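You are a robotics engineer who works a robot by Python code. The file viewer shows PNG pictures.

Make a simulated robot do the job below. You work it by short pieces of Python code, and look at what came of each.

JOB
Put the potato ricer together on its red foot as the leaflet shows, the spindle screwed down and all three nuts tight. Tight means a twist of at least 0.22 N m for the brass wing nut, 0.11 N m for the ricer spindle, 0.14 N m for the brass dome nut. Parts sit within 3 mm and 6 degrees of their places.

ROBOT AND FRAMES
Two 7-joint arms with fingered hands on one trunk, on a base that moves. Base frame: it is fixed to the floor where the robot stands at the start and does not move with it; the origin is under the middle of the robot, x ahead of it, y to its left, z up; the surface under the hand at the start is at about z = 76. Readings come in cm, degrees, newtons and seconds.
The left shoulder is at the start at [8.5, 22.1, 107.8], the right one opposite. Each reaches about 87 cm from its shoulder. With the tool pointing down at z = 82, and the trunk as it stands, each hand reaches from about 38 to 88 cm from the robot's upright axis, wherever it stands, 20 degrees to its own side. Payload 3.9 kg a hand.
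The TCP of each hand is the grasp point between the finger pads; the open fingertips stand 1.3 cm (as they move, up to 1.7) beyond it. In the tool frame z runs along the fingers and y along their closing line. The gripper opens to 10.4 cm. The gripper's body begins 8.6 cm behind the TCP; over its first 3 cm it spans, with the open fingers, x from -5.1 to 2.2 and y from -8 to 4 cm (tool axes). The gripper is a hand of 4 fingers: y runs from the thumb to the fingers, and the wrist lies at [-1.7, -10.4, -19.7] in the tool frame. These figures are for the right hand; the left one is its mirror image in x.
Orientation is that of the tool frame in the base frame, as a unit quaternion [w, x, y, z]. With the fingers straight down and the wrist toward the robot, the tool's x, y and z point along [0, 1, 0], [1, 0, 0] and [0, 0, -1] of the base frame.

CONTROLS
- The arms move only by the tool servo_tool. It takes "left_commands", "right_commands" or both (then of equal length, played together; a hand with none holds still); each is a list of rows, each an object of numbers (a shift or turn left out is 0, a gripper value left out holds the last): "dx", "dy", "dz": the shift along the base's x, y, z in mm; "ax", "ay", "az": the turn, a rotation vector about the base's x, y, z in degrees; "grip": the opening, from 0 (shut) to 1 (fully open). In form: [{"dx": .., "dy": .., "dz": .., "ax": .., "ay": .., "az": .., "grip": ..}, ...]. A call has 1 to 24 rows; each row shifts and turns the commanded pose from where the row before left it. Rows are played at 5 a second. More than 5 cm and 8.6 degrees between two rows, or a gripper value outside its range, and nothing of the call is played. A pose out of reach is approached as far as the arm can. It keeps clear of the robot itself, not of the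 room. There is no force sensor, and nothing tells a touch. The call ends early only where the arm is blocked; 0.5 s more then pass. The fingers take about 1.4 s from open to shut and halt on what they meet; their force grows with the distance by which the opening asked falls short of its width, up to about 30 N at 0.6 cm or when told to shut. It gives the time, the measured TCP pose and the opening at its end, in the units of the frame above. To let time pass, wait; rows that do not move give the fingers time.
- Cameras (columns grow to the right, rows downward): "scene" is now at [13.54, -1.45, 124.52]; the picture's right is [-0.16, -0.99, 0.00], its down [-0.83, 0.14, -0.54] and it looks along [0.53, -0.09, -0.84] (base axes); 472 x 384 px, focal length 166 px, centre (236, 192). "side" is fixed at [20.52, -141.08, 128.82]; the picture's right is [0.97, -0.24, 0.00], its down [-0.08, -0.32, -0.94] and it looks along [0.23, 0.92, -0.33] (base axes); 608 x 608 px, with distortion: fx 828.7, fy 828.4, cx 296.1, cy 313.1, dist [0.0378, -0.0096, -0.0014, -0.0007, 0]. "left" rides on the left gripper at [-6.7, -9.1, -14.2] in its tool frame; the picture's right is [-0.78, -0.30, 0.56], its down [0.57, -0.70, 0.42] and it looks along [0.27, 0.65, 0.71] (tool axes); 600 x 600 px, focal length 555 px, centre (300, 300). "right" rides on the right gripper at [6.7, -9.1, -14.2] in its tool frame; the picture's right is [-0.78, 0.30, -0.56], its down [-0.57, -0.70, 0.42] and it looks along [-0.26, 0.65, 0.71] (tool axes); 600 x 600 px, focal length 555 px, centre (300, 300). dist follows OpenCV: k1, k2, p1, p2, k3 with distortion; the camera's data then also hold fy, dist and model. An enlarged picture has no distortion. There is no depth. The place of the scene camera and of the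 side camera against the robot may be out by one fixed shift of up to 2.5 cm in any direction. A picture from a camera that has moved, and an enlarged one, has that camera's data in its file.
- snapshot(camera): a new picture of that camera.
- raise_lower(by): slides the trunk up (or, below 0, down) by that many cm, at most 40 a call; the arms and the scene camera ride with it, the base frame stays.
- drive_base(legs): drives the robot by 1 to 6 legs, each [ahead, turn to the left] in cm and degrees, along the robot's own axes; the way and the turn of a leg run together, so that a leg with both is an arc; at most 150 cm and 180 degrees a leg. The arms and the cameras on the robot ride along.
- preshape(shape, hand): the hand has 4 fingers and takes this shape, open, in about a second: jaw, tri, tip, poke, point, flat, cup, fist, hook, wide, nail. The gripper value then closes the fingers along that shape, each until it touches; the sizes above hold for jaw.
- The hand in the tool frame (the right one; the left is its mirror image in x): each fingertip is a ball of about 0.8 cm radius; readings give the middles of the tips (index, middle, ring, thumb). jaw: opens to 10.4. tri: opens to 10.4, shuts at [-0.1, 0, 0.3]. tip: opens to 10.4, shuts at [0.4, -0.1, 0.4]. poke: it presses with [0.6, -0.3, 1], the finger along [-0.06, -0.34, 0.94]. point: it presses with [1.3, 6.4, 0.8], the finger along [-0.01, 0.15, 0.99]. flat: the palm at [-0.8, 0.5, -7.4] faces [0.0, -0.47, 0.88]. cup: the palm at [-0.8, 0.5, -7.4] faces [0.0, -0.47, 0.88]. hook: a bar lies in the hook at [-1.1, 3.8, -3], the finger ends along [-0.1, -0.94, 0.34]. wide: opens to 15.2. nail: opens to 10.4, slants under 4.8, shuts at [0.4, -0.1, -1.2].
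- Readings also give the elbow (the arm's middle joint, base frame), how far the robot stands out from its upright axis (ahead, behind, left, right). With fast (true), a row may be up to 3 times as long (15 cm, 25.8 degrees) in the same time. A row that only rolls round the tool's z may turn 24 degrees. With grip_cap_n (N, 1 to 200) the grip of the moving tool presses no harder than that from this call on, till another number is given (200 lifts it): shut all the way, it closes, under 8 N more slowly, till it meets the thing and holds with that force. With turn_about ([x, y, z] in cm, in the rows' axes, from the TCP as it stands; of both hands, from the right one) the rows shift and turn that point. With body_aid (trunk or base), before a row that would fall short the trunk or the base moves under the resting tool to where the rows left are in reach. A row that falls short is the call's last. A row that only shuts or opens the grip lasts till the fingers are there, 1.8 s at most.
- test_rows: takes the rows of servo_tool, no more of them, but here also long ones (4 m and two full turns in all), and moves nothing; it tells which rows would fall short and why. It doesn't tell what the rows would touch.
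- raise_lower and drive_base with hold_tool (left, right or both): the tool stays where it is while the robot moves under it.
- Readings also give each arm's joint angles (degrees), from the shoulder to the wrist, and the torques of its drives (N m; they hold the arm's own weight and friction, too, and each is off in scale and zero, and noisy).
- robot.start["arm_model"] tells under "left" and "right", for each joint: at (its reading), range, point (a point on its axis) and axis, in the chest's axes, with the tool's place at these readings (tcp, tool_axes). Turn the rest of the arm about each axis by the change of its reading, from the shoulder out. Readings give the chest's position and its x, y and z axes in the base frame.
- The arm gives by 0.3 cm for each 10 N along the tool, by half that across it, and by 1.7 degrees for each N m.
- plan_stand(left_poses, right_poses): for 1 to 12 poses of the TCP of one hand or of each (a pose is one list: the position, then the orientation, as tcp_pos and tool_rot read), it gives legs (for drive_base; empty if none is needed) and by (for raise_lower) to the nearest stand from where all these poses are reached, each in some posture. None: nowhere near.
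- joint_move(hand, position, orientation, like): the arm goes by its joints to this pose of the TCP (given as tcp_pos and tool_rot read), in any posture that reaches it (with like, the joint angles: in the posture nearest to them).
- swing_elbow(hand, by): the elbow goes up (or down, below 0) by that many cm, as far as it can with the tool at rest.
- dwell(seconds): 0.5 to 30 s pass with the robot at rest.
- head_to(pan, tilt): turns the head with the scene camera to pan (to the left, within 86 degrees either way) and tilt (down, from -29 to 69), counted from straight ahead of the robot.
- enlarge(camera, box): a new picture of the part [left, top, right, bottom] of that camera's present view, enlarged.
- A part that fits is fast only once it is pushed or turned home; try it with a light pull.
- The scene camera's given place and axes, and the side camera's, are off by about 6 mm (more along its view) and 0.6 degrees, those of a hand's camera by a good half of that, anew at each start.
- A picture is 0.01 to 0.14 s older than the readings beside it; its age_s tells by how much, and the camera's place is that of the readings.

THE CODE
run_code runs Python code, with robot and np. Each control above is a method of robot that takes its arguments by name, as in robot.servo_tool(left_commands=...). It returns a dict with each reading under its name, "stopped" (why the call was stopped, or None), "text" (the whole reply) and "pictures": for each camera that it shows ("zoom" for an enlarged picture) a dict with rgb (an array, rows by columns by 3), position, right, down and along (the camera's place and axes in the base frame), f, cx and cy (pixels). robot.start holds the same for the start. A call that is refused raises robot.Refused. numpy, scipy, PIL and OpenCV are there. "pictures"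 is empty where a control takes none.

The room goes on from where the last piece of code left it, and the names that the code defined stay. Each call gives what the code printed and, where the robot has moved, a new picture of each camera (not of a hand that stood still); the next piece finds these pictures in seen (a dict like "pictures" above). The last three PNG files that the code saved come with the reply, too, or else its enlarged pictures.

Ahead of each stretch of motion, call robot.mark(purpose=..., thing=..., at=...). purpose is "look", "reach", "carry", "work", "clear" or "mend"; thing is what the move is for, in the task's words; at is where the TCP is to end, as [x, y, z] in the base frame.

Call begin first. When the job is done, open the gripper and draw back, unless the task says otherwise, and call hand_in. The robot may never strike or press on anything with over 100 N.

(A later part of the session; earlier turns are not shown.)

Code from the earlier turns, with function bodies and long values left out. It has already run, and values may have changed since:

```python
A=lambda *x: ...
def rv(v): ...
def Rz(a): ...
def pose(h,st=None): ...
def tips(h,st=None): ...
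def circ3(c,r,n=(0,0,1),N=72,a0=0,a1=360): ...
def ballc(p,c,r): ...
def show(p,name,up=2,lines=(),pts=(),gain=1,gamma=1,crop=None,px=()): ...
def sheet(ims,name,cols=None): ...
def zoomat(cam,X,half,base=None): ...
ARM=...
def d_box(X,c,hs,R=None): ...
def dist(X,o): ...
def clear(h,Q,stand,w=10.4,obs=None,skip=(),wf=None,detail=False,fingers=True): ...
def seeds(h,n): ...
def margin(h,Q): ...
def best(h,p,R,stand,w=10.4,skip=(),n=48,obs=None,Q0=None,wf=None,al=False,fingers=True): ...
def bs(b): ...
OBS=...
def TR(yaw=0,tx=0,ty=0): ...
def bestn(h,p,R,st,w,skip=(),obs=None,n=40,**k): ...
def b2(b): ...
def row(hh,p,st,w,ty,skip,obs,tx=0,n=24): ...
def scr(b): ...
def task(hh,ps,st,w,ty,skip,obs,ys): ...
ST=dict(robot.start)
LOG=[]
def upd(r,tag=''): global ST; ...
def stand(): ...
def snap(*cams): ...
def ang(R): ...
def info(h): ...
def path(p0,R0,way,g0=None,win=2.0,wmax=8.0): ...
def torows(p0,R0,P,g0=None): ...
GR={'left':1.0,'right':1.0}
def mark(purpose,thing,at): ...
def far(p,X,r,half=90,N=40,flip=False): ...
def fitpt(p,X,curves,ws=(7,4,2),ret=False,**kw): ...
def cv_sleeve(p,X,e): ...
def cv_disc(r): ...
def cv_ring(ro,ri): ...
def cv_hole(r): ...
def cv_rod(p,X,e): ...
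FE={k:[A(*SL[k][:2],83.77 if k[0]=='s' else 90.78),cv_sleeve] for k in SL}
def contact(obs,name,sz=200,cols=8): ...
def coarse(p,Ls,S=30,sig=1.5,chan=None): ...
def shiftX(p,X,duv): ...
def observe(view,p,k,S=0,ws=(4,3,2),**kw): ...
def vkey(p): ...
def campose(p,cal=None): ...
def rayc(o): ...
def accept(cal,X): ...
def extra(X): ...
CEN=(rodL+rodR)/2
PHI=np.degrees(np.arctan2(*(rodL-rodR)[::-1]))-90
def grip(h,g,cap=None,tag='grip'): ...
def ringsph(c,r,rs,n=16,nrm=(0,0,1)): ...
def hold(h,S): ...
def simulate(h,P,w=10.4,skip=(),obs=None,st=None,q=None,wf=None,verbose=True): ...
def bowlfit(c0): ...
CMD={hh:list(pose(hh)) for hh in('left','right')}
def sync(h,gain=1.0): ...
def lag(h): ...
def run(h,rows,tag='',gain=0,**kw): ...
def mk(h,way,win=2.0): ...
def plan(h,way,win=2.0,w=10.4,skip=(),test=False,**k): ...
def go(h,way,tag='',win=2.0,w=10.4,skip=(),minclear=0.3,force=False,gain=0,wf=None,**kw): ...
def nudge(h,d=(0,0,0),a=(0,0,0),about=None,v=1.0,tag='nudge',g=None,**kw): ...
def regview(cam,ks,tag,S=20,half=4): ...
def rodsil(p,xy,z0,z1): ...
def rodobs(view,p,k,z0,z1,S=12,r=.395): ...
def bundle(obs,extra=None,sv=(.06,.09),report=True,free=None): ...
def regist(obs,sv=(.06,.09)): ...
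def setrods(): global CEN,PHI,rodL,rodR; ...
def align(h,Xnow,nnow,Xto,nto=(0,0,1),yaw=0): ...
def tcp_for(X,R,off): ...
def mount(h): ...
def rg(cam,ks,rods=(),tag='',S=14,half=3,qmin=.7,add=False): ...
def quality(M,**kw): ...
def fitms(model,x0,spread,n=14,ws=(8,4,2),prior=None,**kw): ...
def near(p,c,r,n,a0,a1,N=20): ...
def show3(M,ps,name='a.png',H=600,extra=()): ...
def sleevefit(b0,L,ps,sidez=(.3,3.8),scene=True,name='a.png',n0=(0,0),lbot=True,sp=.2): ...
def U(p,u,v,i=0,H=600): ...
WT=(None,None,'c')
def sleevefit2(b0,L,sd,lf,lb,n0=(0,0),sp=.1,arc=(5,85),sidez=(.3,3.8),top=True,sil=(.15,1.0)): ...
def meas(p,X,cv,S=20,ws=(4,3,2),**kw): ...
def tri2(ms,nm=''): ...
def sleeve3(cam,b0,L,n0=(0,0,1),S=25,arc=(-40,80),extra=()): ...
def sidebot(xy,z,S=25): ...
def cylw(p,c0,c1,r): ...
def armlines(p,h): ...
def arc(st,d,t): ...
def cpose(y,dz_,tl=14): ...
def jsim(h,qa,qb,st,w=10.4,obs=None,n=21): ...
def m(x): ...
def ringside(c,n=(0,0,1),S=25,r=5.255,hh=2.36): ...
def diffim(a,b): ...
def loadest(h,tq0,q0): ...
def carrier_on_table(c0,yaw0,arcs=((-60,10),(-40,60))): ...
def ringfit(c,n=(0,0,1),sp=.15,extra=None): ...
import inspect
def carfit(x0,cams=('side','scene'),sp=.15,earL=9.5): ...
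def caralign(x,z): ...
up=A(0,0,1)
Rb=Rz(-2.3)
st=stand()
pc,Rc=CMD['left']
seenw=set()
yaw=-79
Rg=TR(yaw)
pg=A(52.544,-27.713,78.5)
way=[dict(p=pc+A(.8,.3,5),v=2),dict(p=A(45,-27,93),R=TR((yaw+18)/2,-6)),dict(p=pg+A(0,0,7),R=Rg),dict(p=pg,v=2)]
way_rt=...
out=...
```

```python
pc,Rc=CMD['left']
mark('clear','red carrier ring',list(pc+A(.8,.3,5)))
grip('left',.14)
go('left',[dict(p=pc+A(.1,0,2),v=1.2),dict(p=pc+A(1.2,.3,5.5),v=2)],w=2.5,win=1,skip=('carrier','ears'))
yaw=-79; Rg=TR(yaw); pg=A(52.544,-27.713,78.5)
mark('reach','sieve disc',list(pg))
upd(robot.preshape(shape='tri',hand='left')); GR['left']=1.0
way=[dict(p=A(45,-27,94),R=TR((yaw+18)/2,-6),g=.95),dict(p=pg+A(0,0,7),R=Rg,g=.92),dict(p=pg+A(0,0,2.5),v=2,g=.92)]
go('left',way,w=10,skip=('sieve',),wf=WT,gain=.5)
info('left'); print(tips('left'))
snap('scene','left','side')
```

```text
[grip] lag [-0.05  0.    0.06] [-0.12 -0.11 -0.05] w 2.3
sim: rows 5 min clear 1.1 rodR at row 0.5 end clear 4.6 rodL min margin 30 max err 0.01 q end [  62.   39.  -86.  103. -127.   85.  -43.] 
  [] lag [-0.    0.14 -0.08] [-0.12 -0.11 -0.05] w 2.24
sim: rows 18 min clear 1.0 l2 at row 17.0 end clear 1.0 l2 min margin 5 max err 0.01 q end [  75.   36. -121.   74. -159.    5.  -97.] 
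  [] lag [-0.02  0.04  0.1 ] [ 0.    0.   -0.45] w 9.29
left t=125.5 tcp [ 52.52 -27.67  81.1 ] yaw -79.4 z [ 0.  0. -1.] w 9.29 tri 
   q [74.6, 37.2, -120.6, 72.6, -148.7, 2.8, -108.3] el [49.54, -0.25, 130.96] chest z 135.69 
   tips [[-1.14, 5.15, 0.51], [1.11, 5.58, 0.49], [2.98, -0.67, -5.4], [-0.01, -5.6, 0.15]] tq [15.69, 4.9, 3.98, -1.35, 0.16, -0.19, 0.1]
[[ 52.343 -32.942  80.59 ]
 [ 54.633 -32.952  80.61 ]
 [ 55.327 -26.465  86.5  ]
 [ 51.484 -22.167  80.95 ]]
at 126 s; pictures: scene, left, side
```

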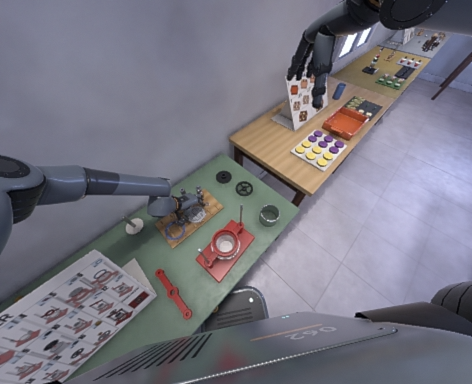

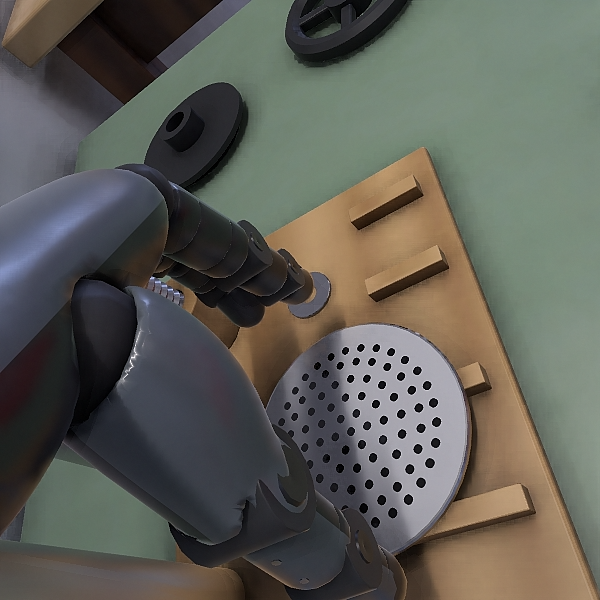

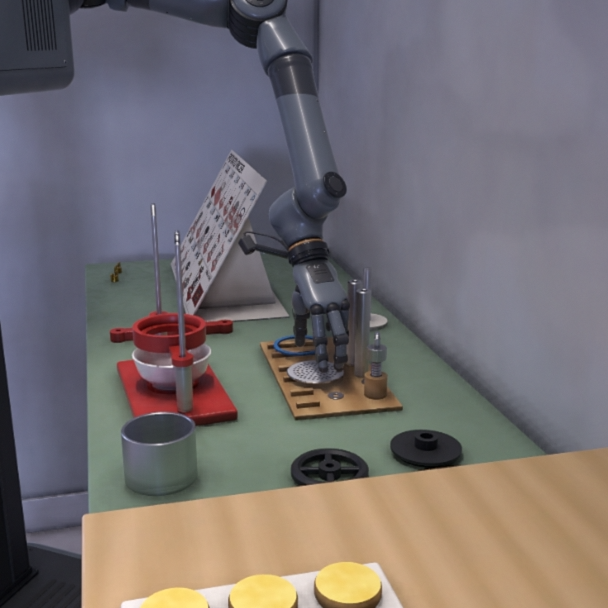

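```python
ob=rg('left',['sieve','w2','wheel'],tag='c4',qmin=9)
T=tips('left')
zl=zoomat('left',A(52.5,-28,79),7); zs=zoomat('side',A(52.5,-28,79.5),6)
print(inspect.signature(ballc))
L=[circ3(FE['sieve'][0],4.38,up)]
sheet([show(zl,None,800/600,L+[ballc(zl,t,.75) for t in T[[0,1,3]]],gamma=.6),show(zs,None,800/608,L+[ballc(zs,t,.75) for t in T[[0,1,3]]],gamma=.6)],'a.png')
```

```text
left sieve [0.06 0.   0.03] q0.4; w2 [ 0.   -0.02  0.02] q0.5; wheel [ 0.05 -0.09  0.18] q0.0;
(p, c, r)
at 126 s; pictures: a.png
```

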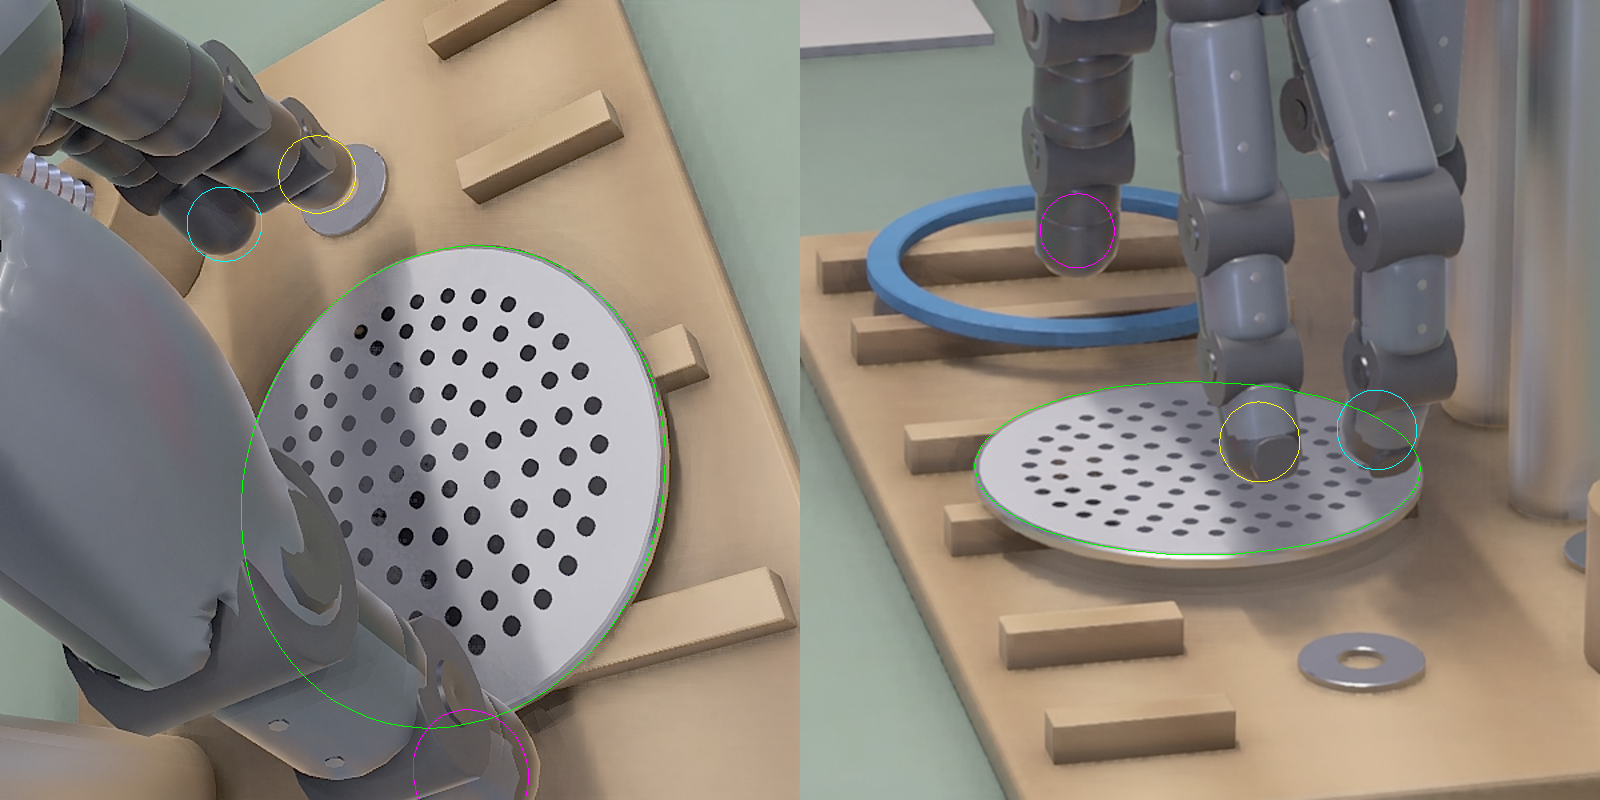

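```python
Rg=TR(-79,1.3); print((Rg@A(0,1,0)))
pg=A(52.57,-27.713,78.27)+Rg@A(0,.12,0)*A(1,1,0)
go('left',[dict(p=pg+A(0,0,1.2),R=Rg,v=1.5),dict(p=pg,v=.7)],w=9.4,skip=('sieve',),wf=WT,win=0,minclear=.1)
print(tips('left'))
grip('left',0,cap=7)
info('left'); print(tips('left'))
snap('scene','left','side')
T=tips('left')
zl=zoomat('left',A(52.5,-28,78),7); zs=zoomat('side',A(52.5,-28,79),6)
L=[circ3(FE['sieve'][0],4.38,up)]
sheet([show(zl,None,800/600,L+[ballc(zl,t,.75) for t in T[[0,1,3]]],gamma=.6),show(zs,None,800/608,L+[ballc(zs,t,.75) for t in T[[0,1,3]]],gamma=.6)],'a.png')
```

```text
[ 0.191 -0.981 -0.023]
sim: rows 3 min clear 0.1 board at row 3.0 end clear 0.1 board min margin 16 max err 0.00 q end [  73.   31. -123.   65. -148.    1. -106.] 
Traceback (most recent call last):
  File "code107", line 3, in <module>
    go('left',[dict(p=pg+A(0,0,1.2),R=Rg,v=1.5),dict(p=pg,v=.7)],w=9.4,skip=('sieve',),wf=WT,win=0,minclear=.1)
    ~~^^^^^^^^^^^^^^^^^^^^^^^^^^^^^^^^^^^^^^^^^^^^^^^^^^^^^^^^^^^^^^^^^^^^^^^^^^^^^^^^^^^^^^^^^^^^^^^^^^^^^^^^^
  File "code32", line 29, in go
    if not force and (c.min()<minclear or E.max()>.3): raise RuntimeError('path not clear')
                                                       ^^^^^^^^^^^^^^^^^^^^^^^^^^^^^^^^^^^^
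RuntimeError: path not clear
at 126 s; pictures: none, as the robot has not moved
```

```python
def TL(yaw,fup=0,xup=0):
    """tool down, yaw; fup: fingers' side raised by deg; xup: tool +x side raised"""
    R=TR(yaw); R=rv(R[:,0]*(-fup))@R
    R=rv(R[:,1]*xup)@R
    return R
Rg=TL(-79,1.3); print(Rg[:,1],TL(-79,0,2)[:,0])
assert Rg[2,1]>0
pg=A(52.57,-27.713,78.27)+Rg@A(0,.12,0)*A(1,1,0)
go('left',[dict(p=pg+A(0,0,1.2),R=Rg,v=1.5),dict(p=pg,v=.7)],w=9.4,skip=('sieve',),wf=WT,win=0,minclear=.1)
print(tips('left'))
grip('left',0,cap=7)
info('left'); print(tips('left'))
snap('scene','left','side')
T=tips('left')
zl=zoomat('left',A(52.5,-28,78),7); zs=zoomat('side',A(52.5,-28,79),6)
L=[circ3(FE['sieve'][0],4.38,up)]
sheet([show(zl,None,800/600,L+[ballc(zl,t,.75) for t in T[[0,1,3]]],gamma=.6),show(zs,None,800/608,L+[ballc(zs,t,.75) for t in T[[0,1,3]]],gamma=.6)],'a.png')
```

```text
[ 0.191 -0.981  0.023] [0.981 0.191 0.035]
sim: rows 3 min clear 0.3 board at row 3.0 end clear 0.3 board min margin 12 max err 0.01 q end [  68.   35. -116.   66. -152.    2. -110.] 
  [] lag [-0.07 -0.11 -0.23] [0.01 0.24 0.25] w 9.29
[[ 52.407 -33.223  77.647]
 [ 54.697 -33.206  77.667]
 [ 55.311 -26.583  83.412]
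 [ 51.418 -22.454  77.769]]
  [grip] lag [-0.03 -0.09 -0.12] [-0.12  0.35  0.25] w 8.64
left t=127.5 tcp [ 52.56 -27.92  78.15] yaw -78.7 z [-0.002 -0.024 -1.   ] w 8.64 tri 
   q [68.1, 35.3, -116.1, 66.4, -151.6, 1.3, -109.9] el [49.19, 0.15, 127.92] chest z 135.69 
   tips [[-1.09, 5.12, 0.46], [1.07, 4.84, 0.37], [2.98, -0.67, -5.4], [0.03, -5.27, 0.25]] tq [16.34, 3.98, 3.53, -1.17, 0.27, -0.33, 0.15]
[[ 52.489 -33.164  77.817]
 [ 54.553 -32.466  77.887]
 [ 55.361 -26.551  83.514]
 [ 51.561 -22.753  77.776]]
at 128 s; pictures: scene, left, side, a.png
```

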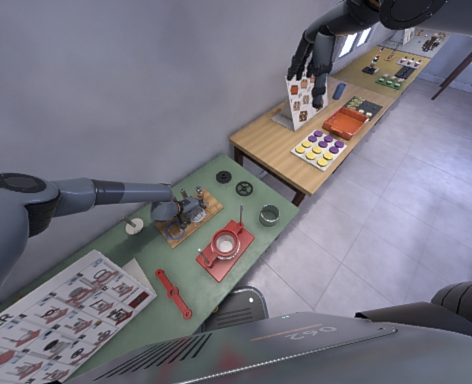

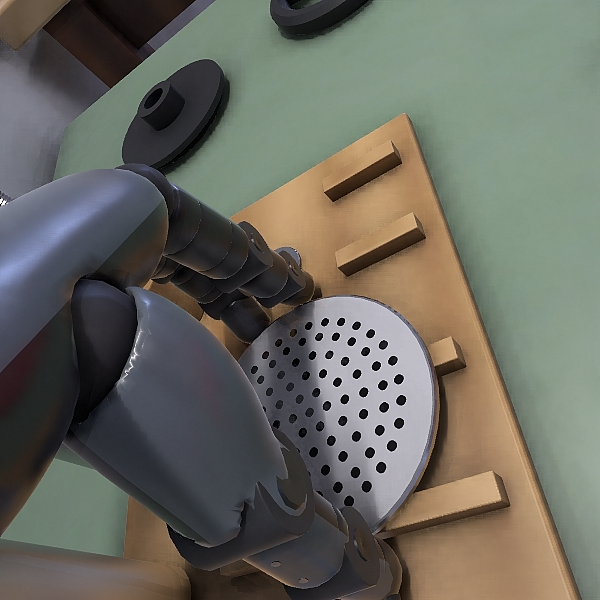

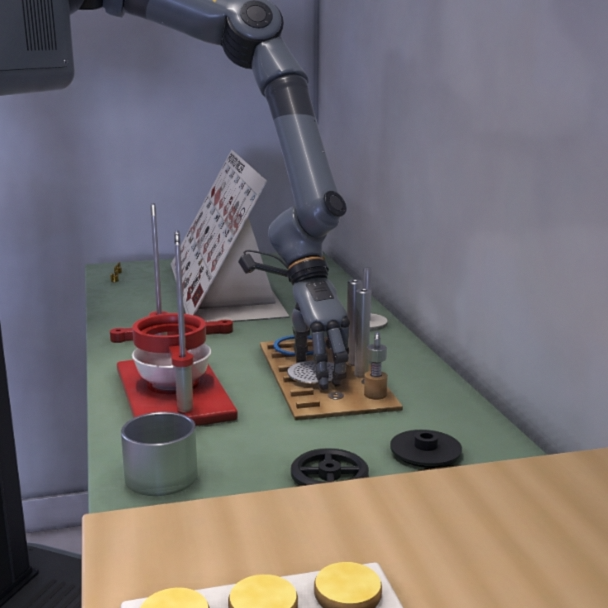

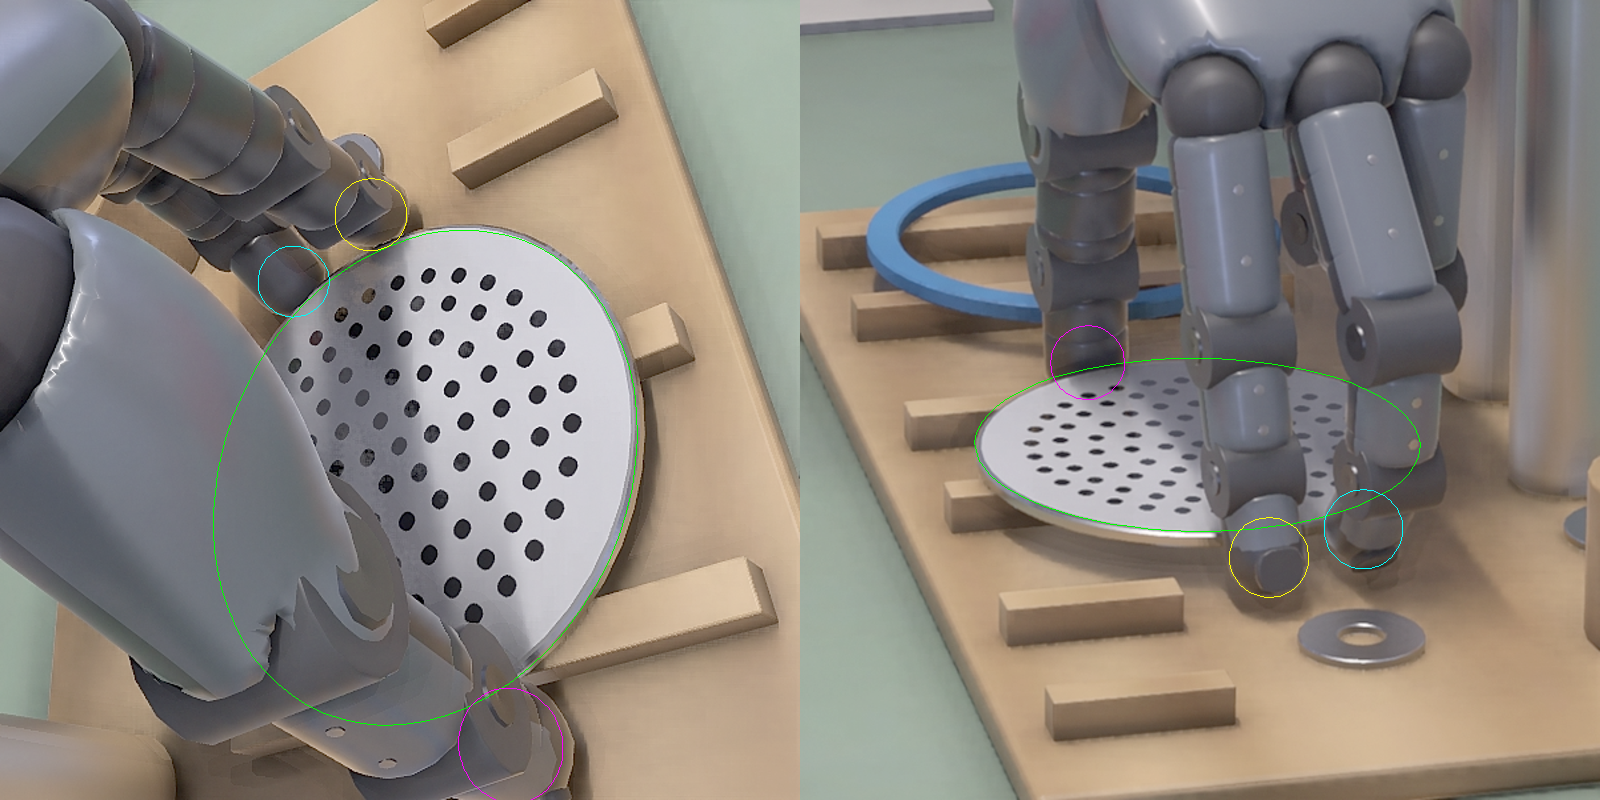

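```python
OBS.pop('sieve',None)
p0,R0=pose('left'); Xs=A(52.545,-27.78,77.8)
hold('left',ringsph(Xs,4.23,.15,24))
offS=(Xs-p0)@R0; nS=up@R0
Rt=Rz(59)@R0; pt=tcp_for(A(*CEN[:2],89.3),Rt,offS)
mark('carry','sieve disc',list(pt-A(0,0,1.2)))
pc,Rc=CMD['left']
go('left',[dict(p=pc+A(0,0,1.6),v=.8)],w=8.7,wf=WT,win=0,minclear=-1)
print(ST['left_width'])
assert ST['left_width']>8.3
way=[dict(p=pc+A(-1.5,0,6),v=2.5),dict(p=A(42,-27.2,92.5),R=Rz(32)@R0,v=3),dict(p=pt+A(1,0,2.2),R=Rt,v=2.5),dict(p=pt,v=1.2)]
go('left',way,w=8.7,wf=WT,win=2,gain=0)
info('left'); print(tips('left'))
snap('scene','left','side')
```

```text
sim: rows 2 min clear 0.4 rA at row 0.5 end clear 1.0 l2 min margin 13 max err 0.00 q end [  71.   37. -117.   70. -151.    3. -110.]  held: rB 0.5@0.5, rA 0.5@0.5, board 1.4@0.5
  [] lag [-0.11  0.07 -0.06] [-0.22  0.22  0.36] w 7.62
7.62
Traceback (most recent call last):
  File "code109", line 10, in <module>
    assert ST['left_width']>8.3
           ^^^^^^^^^^^^^^^^^^^^
AssertionError
at 128 s; pictures: scene, left, side
```

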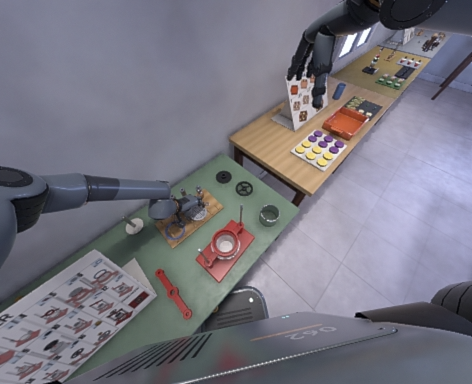

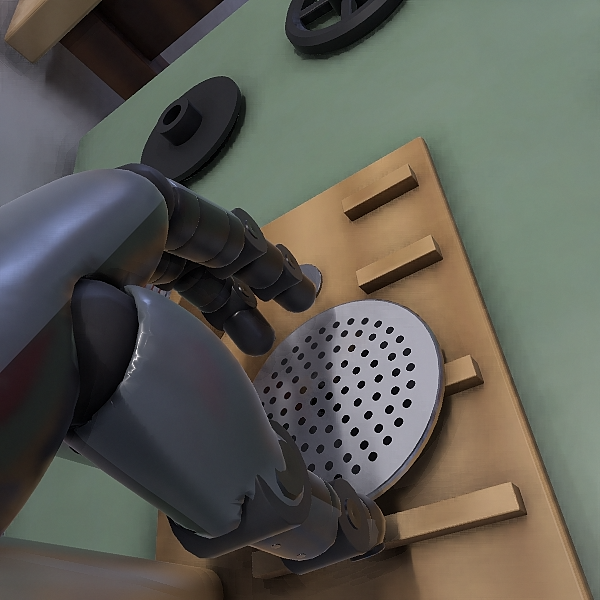

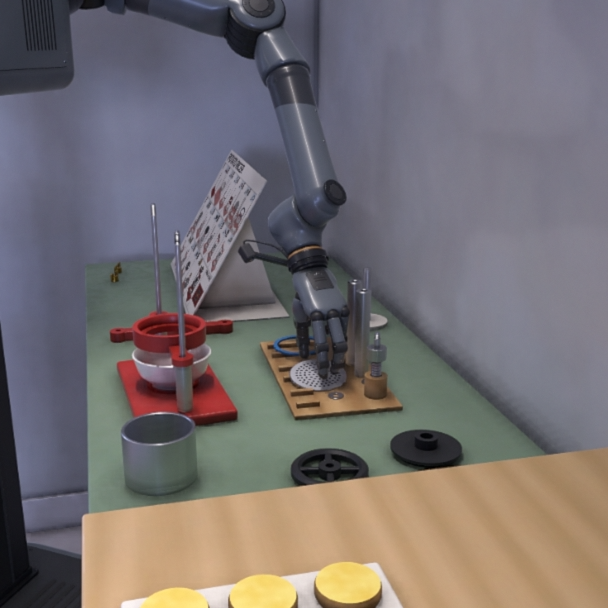

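```python
info('left'); T=tips('left'); print(T)
snap('scene','left','side')
zl=zoomat('left',A(52.5,-28,78),8); zs=zoomat('side',A(52.5,-28,79),6.5)
sheet([show(zl,None,800/600,[ballc(zl,t,.75) for t in T[[0,1,3]]],gamma=.6),show(zs,None,800/608,[ballc(zs,t,.75) for t in T[[0,1,3]]],gamma=.6)],'a.png')
```

```text
left t=128.4 tcp [ 52.48 -27.76  79.81] yaw -78.6 z [ 0.001 -0.026 -1.   ] w 7.62 tri 
   q [70.5, 37.6, -116.7, 70.5, -150.7, 2.6, -110.0] el [49.26, 0.67, 129.09] chest z 135.69 
   tips [[-1.1, 4.81, 0.52], [1.11, 4.1, 0.47], [3.0, -0.67, -5.9], [0.02, -4.07, 0.49]] tq [16.62, 3.98, 3.88, -1.32, 0.36, -0.45, 0.19]
[[ 52.35  -32.704  79.419]
 [ 54.376 -31.572  79.44 ]
 [ 55.286 -26.359  85.677]
 [ 51.698 -23.78   79.216]]
at 131 s; pictures: a.png
```

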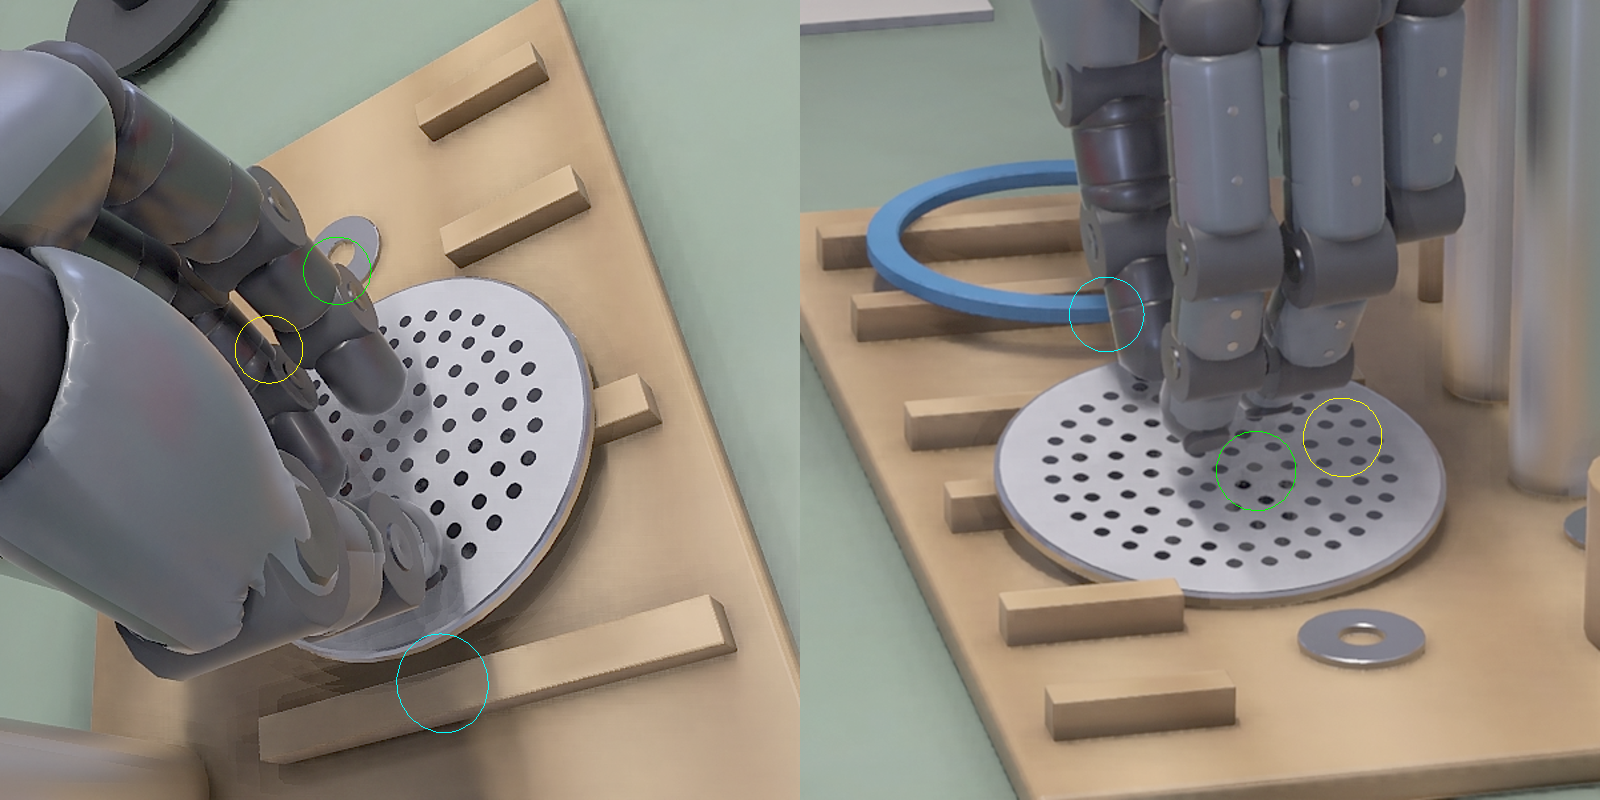

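```python
mark('mend','sieve disc',[52.7,-28,78.2])
r_=upd(robot.snapshot(camera='left')); info('left'); T=tips('left'); print(T)
snap('scene','left','side')
zl=zoomat('left',A(52.5,-28,78),8); zs=zoomat('side',A(52.5,-28,78),6)
def m(x):
    nn=rv(A(x[3],x[4],0))@up; cc=A(*x[:3]); r=4.36
    return [(zs,circ3(cc,r,nn,N=40,a0=-200,a1=20)) ,(zl,circ3(cc,r,nn,N=40,a0=90,a1=260))]
print(circ3(A(0,0,0),1,up,N=3,a0=0,a1=90))
x=fitms(m,[52.8,-28.7,78.1,12,0],[.2,.2,.2,3,2],n=20,prior=[1,1,1,10,10])
show3(m(x),[zl,zs],'a.png',800,extra=[circ3(FE['w2'][0],1.18,up)])
xs=x
```

```text
left t=128.4 tcp [ 52.48 -27.76  79.81] yaw -78.6 z [ 0.001 -0.026 -1.   ] w 7.62 tri 
   q [70.5, 37.6, -116.7, 70.5, -150.7, 2.6, -110.0] el [49.26, 0.67, 129.09] chest z 135.69 
   tips [[-1.1, 4.81, 0.52], [1.11, 4.1, 0.47], [3.0, -0.67, -5.9], [0.02, -4.07, 0.49]] tq [16.62, 3.98, 3.88, -1.32, 0.36, -0.45, 0.19]
[[ 52.35  -32.704  79.419]
 [ 54.376 -31.572  79.44 ]
 [ 55.286 -26.359  85.677]
 [ 51.698 -23.78   79.216]]
[[1.    0.    0.   ]
 [0.707 0.707 0.   ]
 [0.    1.    0.   ]]
  fit [ 52.6   -28.935  77.97   10.743   0.254] q ['0.64', '0.64', '0.64', '0.64']
at 131 s; pictures: a.png
```

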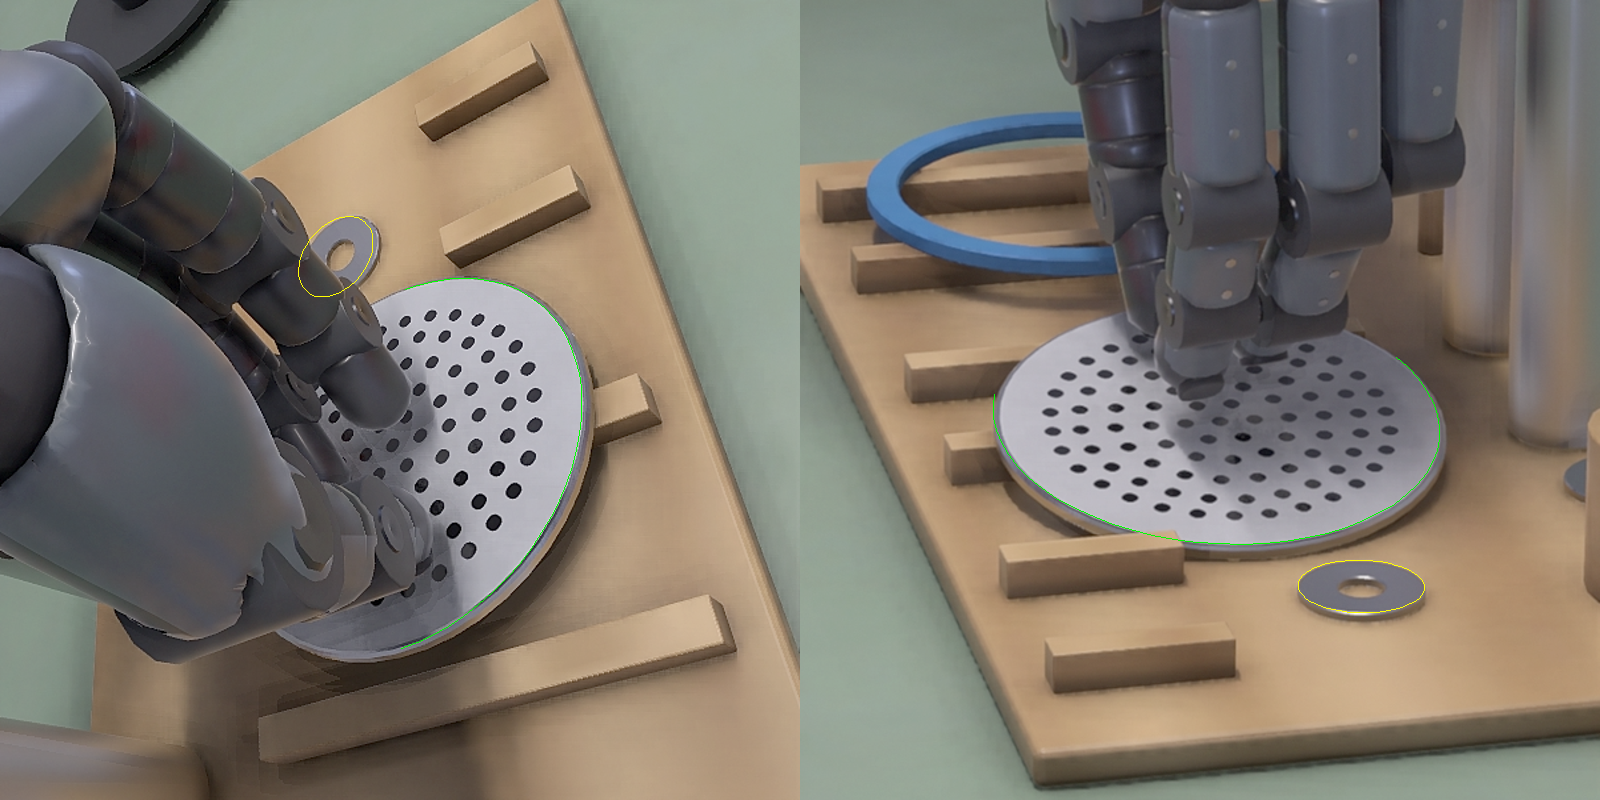

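```python
hold('left',None)
pc,Rc=CMD['left']
Rp=TL(-79,-3)
go('left',[dict(p=pc+A(0,0,1.1),v=1.2,g=0.3),dict(p=A(52.62,-28.53,80.6),R=Rp,g=.95,T=2)],w=9.7,wf=WT,win=0,minclear=0)
grip('left',.95)
info('left'); T=tips('left'); print(T)
snap('scene','left','side')
zl=zoomat('left',A(52.5,-28,78),8); zs=zoomat('side',A(52.5,-28,78),6)
x=fitms(m,xs,[.1,.1,.1,1,1],n=8,prior=[1,1,1,10,10])
show3(m(x)+[(q,ballc(q,t,.78)) for q in(zl,zs) for t in T[[0,1,3]]],[zl,zs],'a.png',800,extra=[circ3(FE['w2'][0],1.18,up)])
```

```text
sim: rows 3 min clear 1.0 l2 at row 0.5 end clear 1.0 l2 min margin 14 max err 0.01 q end [  80.   29. -130.   68. -144.    0. -103.] 
  [] lag [-0.02  0.02 -0.15] [-0.01  0.05  0.25] w 4.75
  [grip] lag [-0.07  0.01  0.06] [-0.   -0.07  0.25] w 9.39
left t=132.6 tcp [ 52.55 -28.52  80.66] yaw -78.7 z [-0.009  0.051 -0.999] w 9.39 tri 
   q [79.5, 29.8, -129.5, 68.3, -143.5, 0.6, -102.8] el [48.46, -4.28, 131.97] chest z 135.68 
   tips [[-1.21, 5.52, 0.38], [1.06, 5.71, 0.42], [3.01, -0.72, -5.35], [-0.05, -5.72, 0.25]] tq [16.9, 4.32, 2.89, -2.3, 0.16, -0.24, 0.16]
[[ 52.435 -34.143  79.991]
 [ 54.698 -33.884  79.944]
 [ 55.41  -27.502  86.044]
 [ 51.384 -22.914  80.708]]
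  fit [ 52.658 -28.967  77.9     9.401  -0.038] q ['0.47', '0.47', '0.47', '0.47']
at 133 s; pictures: scene, left, side, a.png
```

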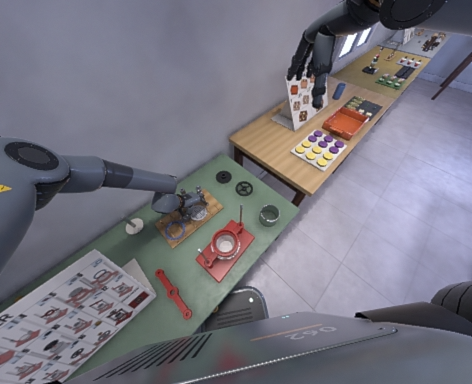

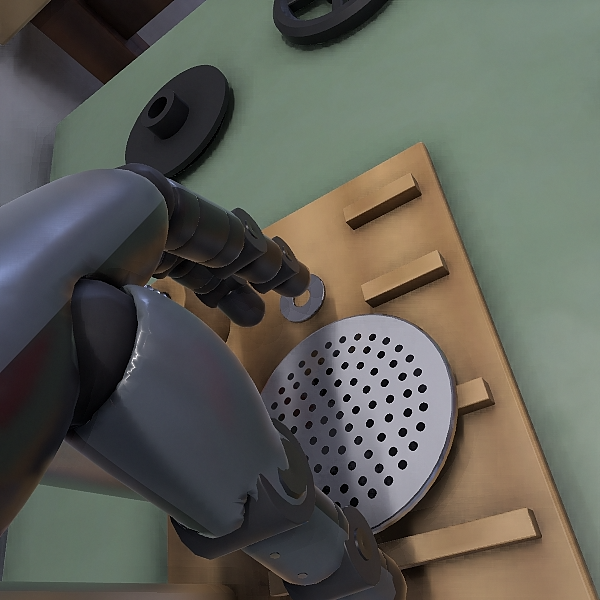

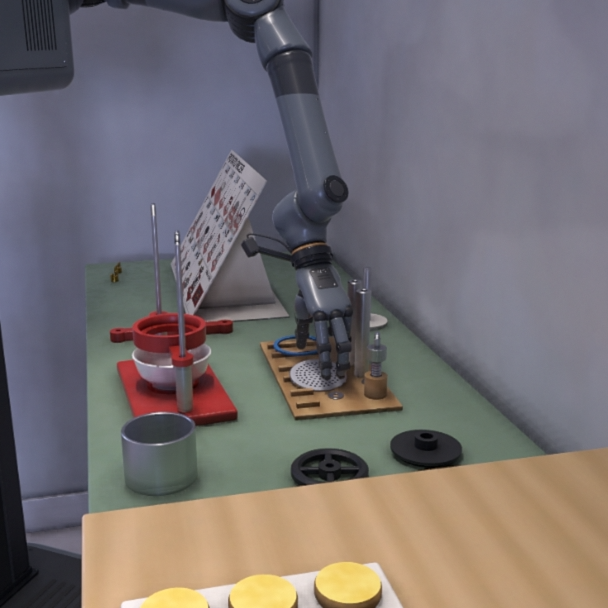

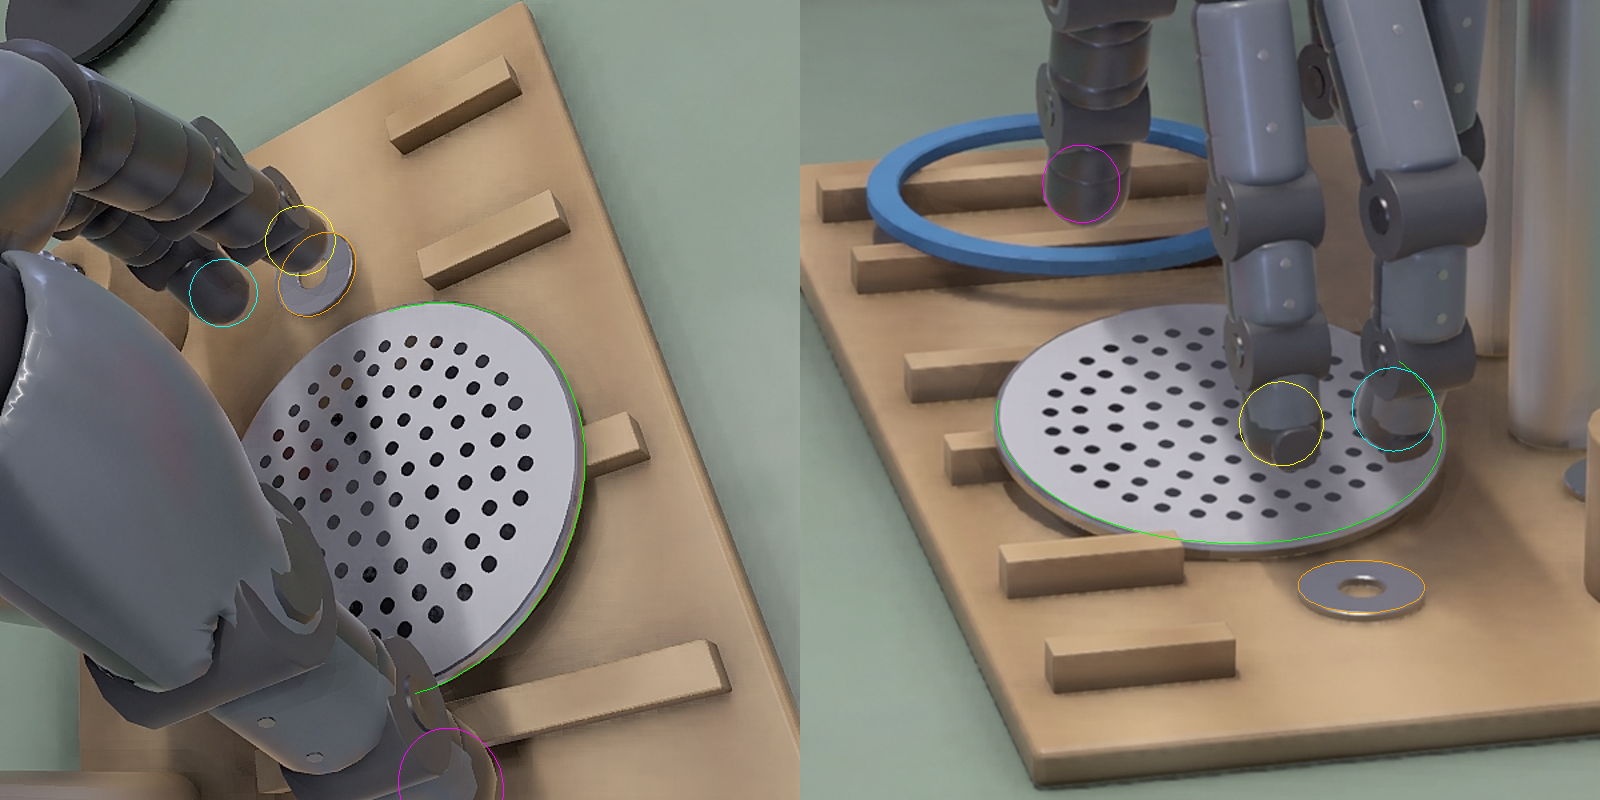

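```python
pc,Rc=CMD['left']
Rp=TL(-79,-3,4)
pp=A(52.67,-28.5,78.43)
go('left',[dict(p=pp+A(0,0,.5),R=Rp,v=1),dict(p=pp,v=.25)],w=9.5,wf=WT,win=0,force=True)
info('left'); T=tips('left'); print(T)
snap('left','side')
zl=zoomat('left',A(52.5,-31,78),5); zs=zoomat('side',A(52.5,-31,78),4)
show3([(q,ballc(q,t,.78)) for q in(zl,zs) for t in T[[0,1,3]]],[zl,zs],'a.png',800,extra=[circ3(FE['w2'][0],1.18,up)])
```

```text
sim: rows 4 min clear 0.0 board at row 4.0 end clear 0.0 board min margin 17 max err 0.00 q end [  75.   29. -125.   66. -147.    6. -106.] 
  [] lag [-0.07 -0.18 -0.09] [ 0.06  0.15 -0.09] w 9.36
left t=133.7 tcp [ 52.6  -28.68  78.34] yaw -79.1 z [ 0.056  0.065 -0.996] w 9.36 tri 
   q [75.1, 28.5, -125.8, 65.5, -146.3, 5.2, -106.1] el [47.98, -4.3, 129.4] chest z 135.61 
   tips [[-1.17, 5.72, 0.26], [1.06, 5.71, 0.42], [3.01, -0.72, -5.35], [-0.05, -5.72, 0.25]] tq [17.21, 4.39, 3.27, -1.86, 0.12, -0.23, 0.16]
[[ 52.547 -34.488  77.694]
 [ 54.741 -34.055  77.685]
 [ 55.115 -27.767  83.911]
 [ 51.485 -23.064  78.395]]
at 134 s; pictures: scene, left, side, a.png
```

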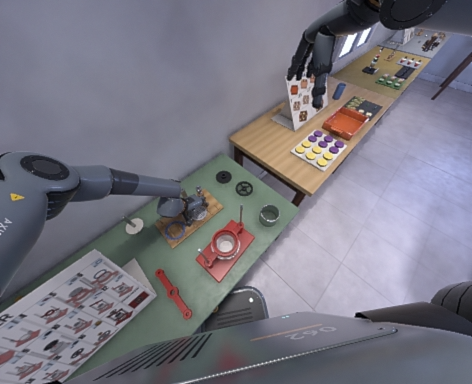

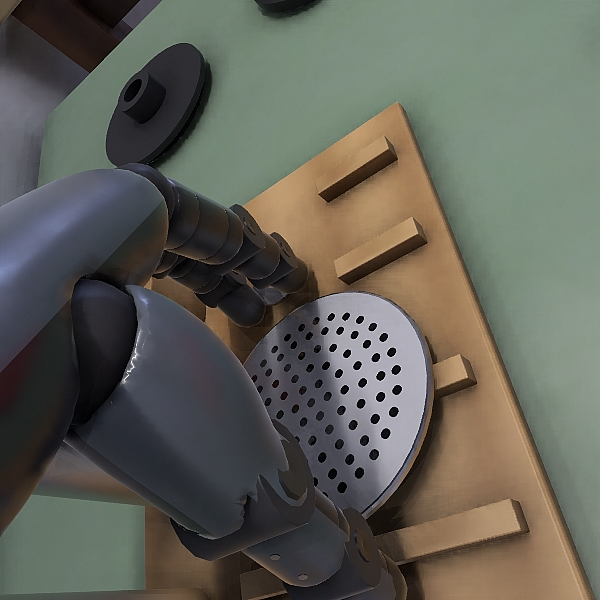

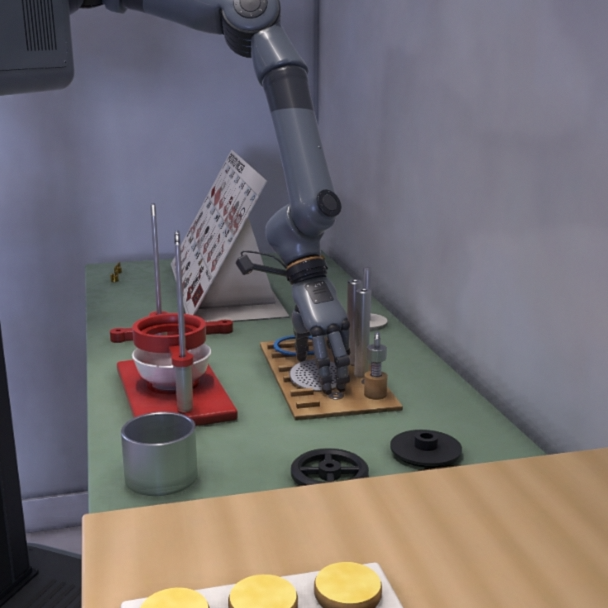

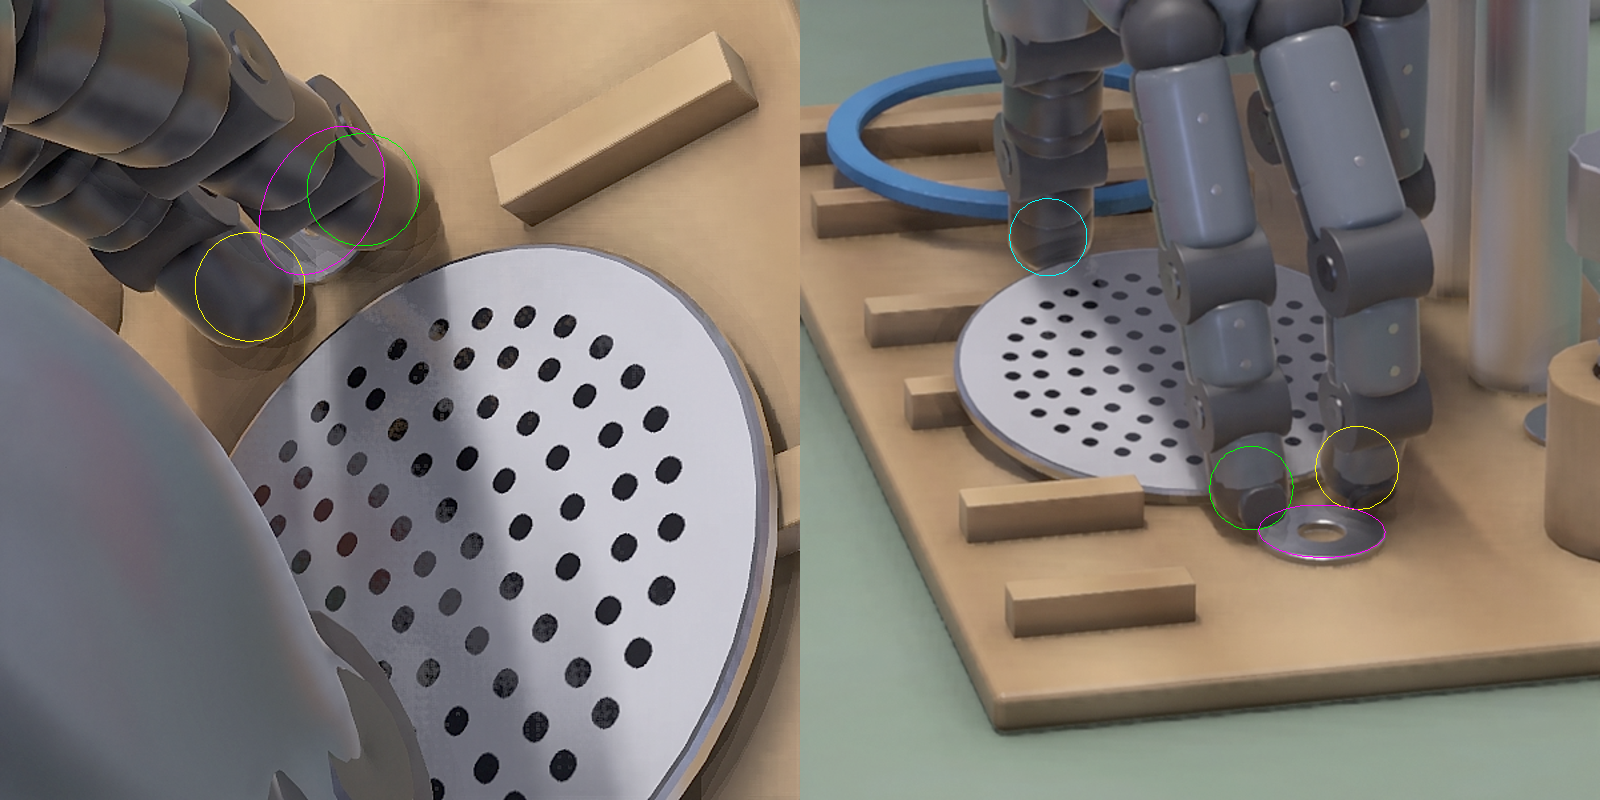

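```python
pc,Rc=CMD['left']
go('left',[dict(p=pc+A(0,.5,.04),v=.5),dict(p=pc+A(0,1.65,.07),v=.25)],w=9.5,wf=WT,win=0,force=True)
info('left'); T=tips('left'); print(T)
snap('left','side')
zl=zoomat('left',A(52.5,-28,78),8); zs=zoomat('side',A(52.5,-28,78),6)
x=fitms(m,[52.6,-27.6,77.95,0,0],[.2,.3,.05,2,1],n=16,prior=[1,1,1,10,10])
show3(m(x)+[(q,ballc(q,t,.78)) for q in(zl,zs) for t in T[[0,1,3]]],[zl,zs],'a.png',800,extra=[circ3(FE['w2'][0],1.18,up)])
```

```text
sim: rows 6 min clear 0.0 board at row 0.5 end clear 0.1 board min margin 15 max err 0.01 q end [  73.   33. -123.   69. -149.    7. -108.] 
  [] lag [-0.05  0.06  0.01] [-0.17  0.13  0.01] w 9.4
left t=135.2 tcp [ 52.62 -26.79  78.51] yaw -79.0 z [ 0.056  0.062 -0.997] w 9.4 tri 
   q [72.4, 34.1, -121.3, 68.5, -141.4, 5.7, -117.5] el [49.03, -1.36, 129.17] chest z 135.57 
   tips [[-1.17, 5.72, 0.26], [1.08, 5.78, 0.39], [3.01, -0.72, -5.35], [-0.05, -5.72, 0.25]] tq [14.37, 4.83, 2.8, -1.4, 0.1, 0.05, 0.1]
[[ 52.578 -32.601  77.888]
 [ 54.802 -32.231  77.906]
 [ 55.131 -25.85   84.079]
 [ 51.495 -21.176  78.542]]
  fit [ 52.51  -28.676  77.771  -2.264  -3.747] q ['0.29', '0.26', '0.24', '0.23']
at 135 s; pictures: scene, left, side, a.png
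```

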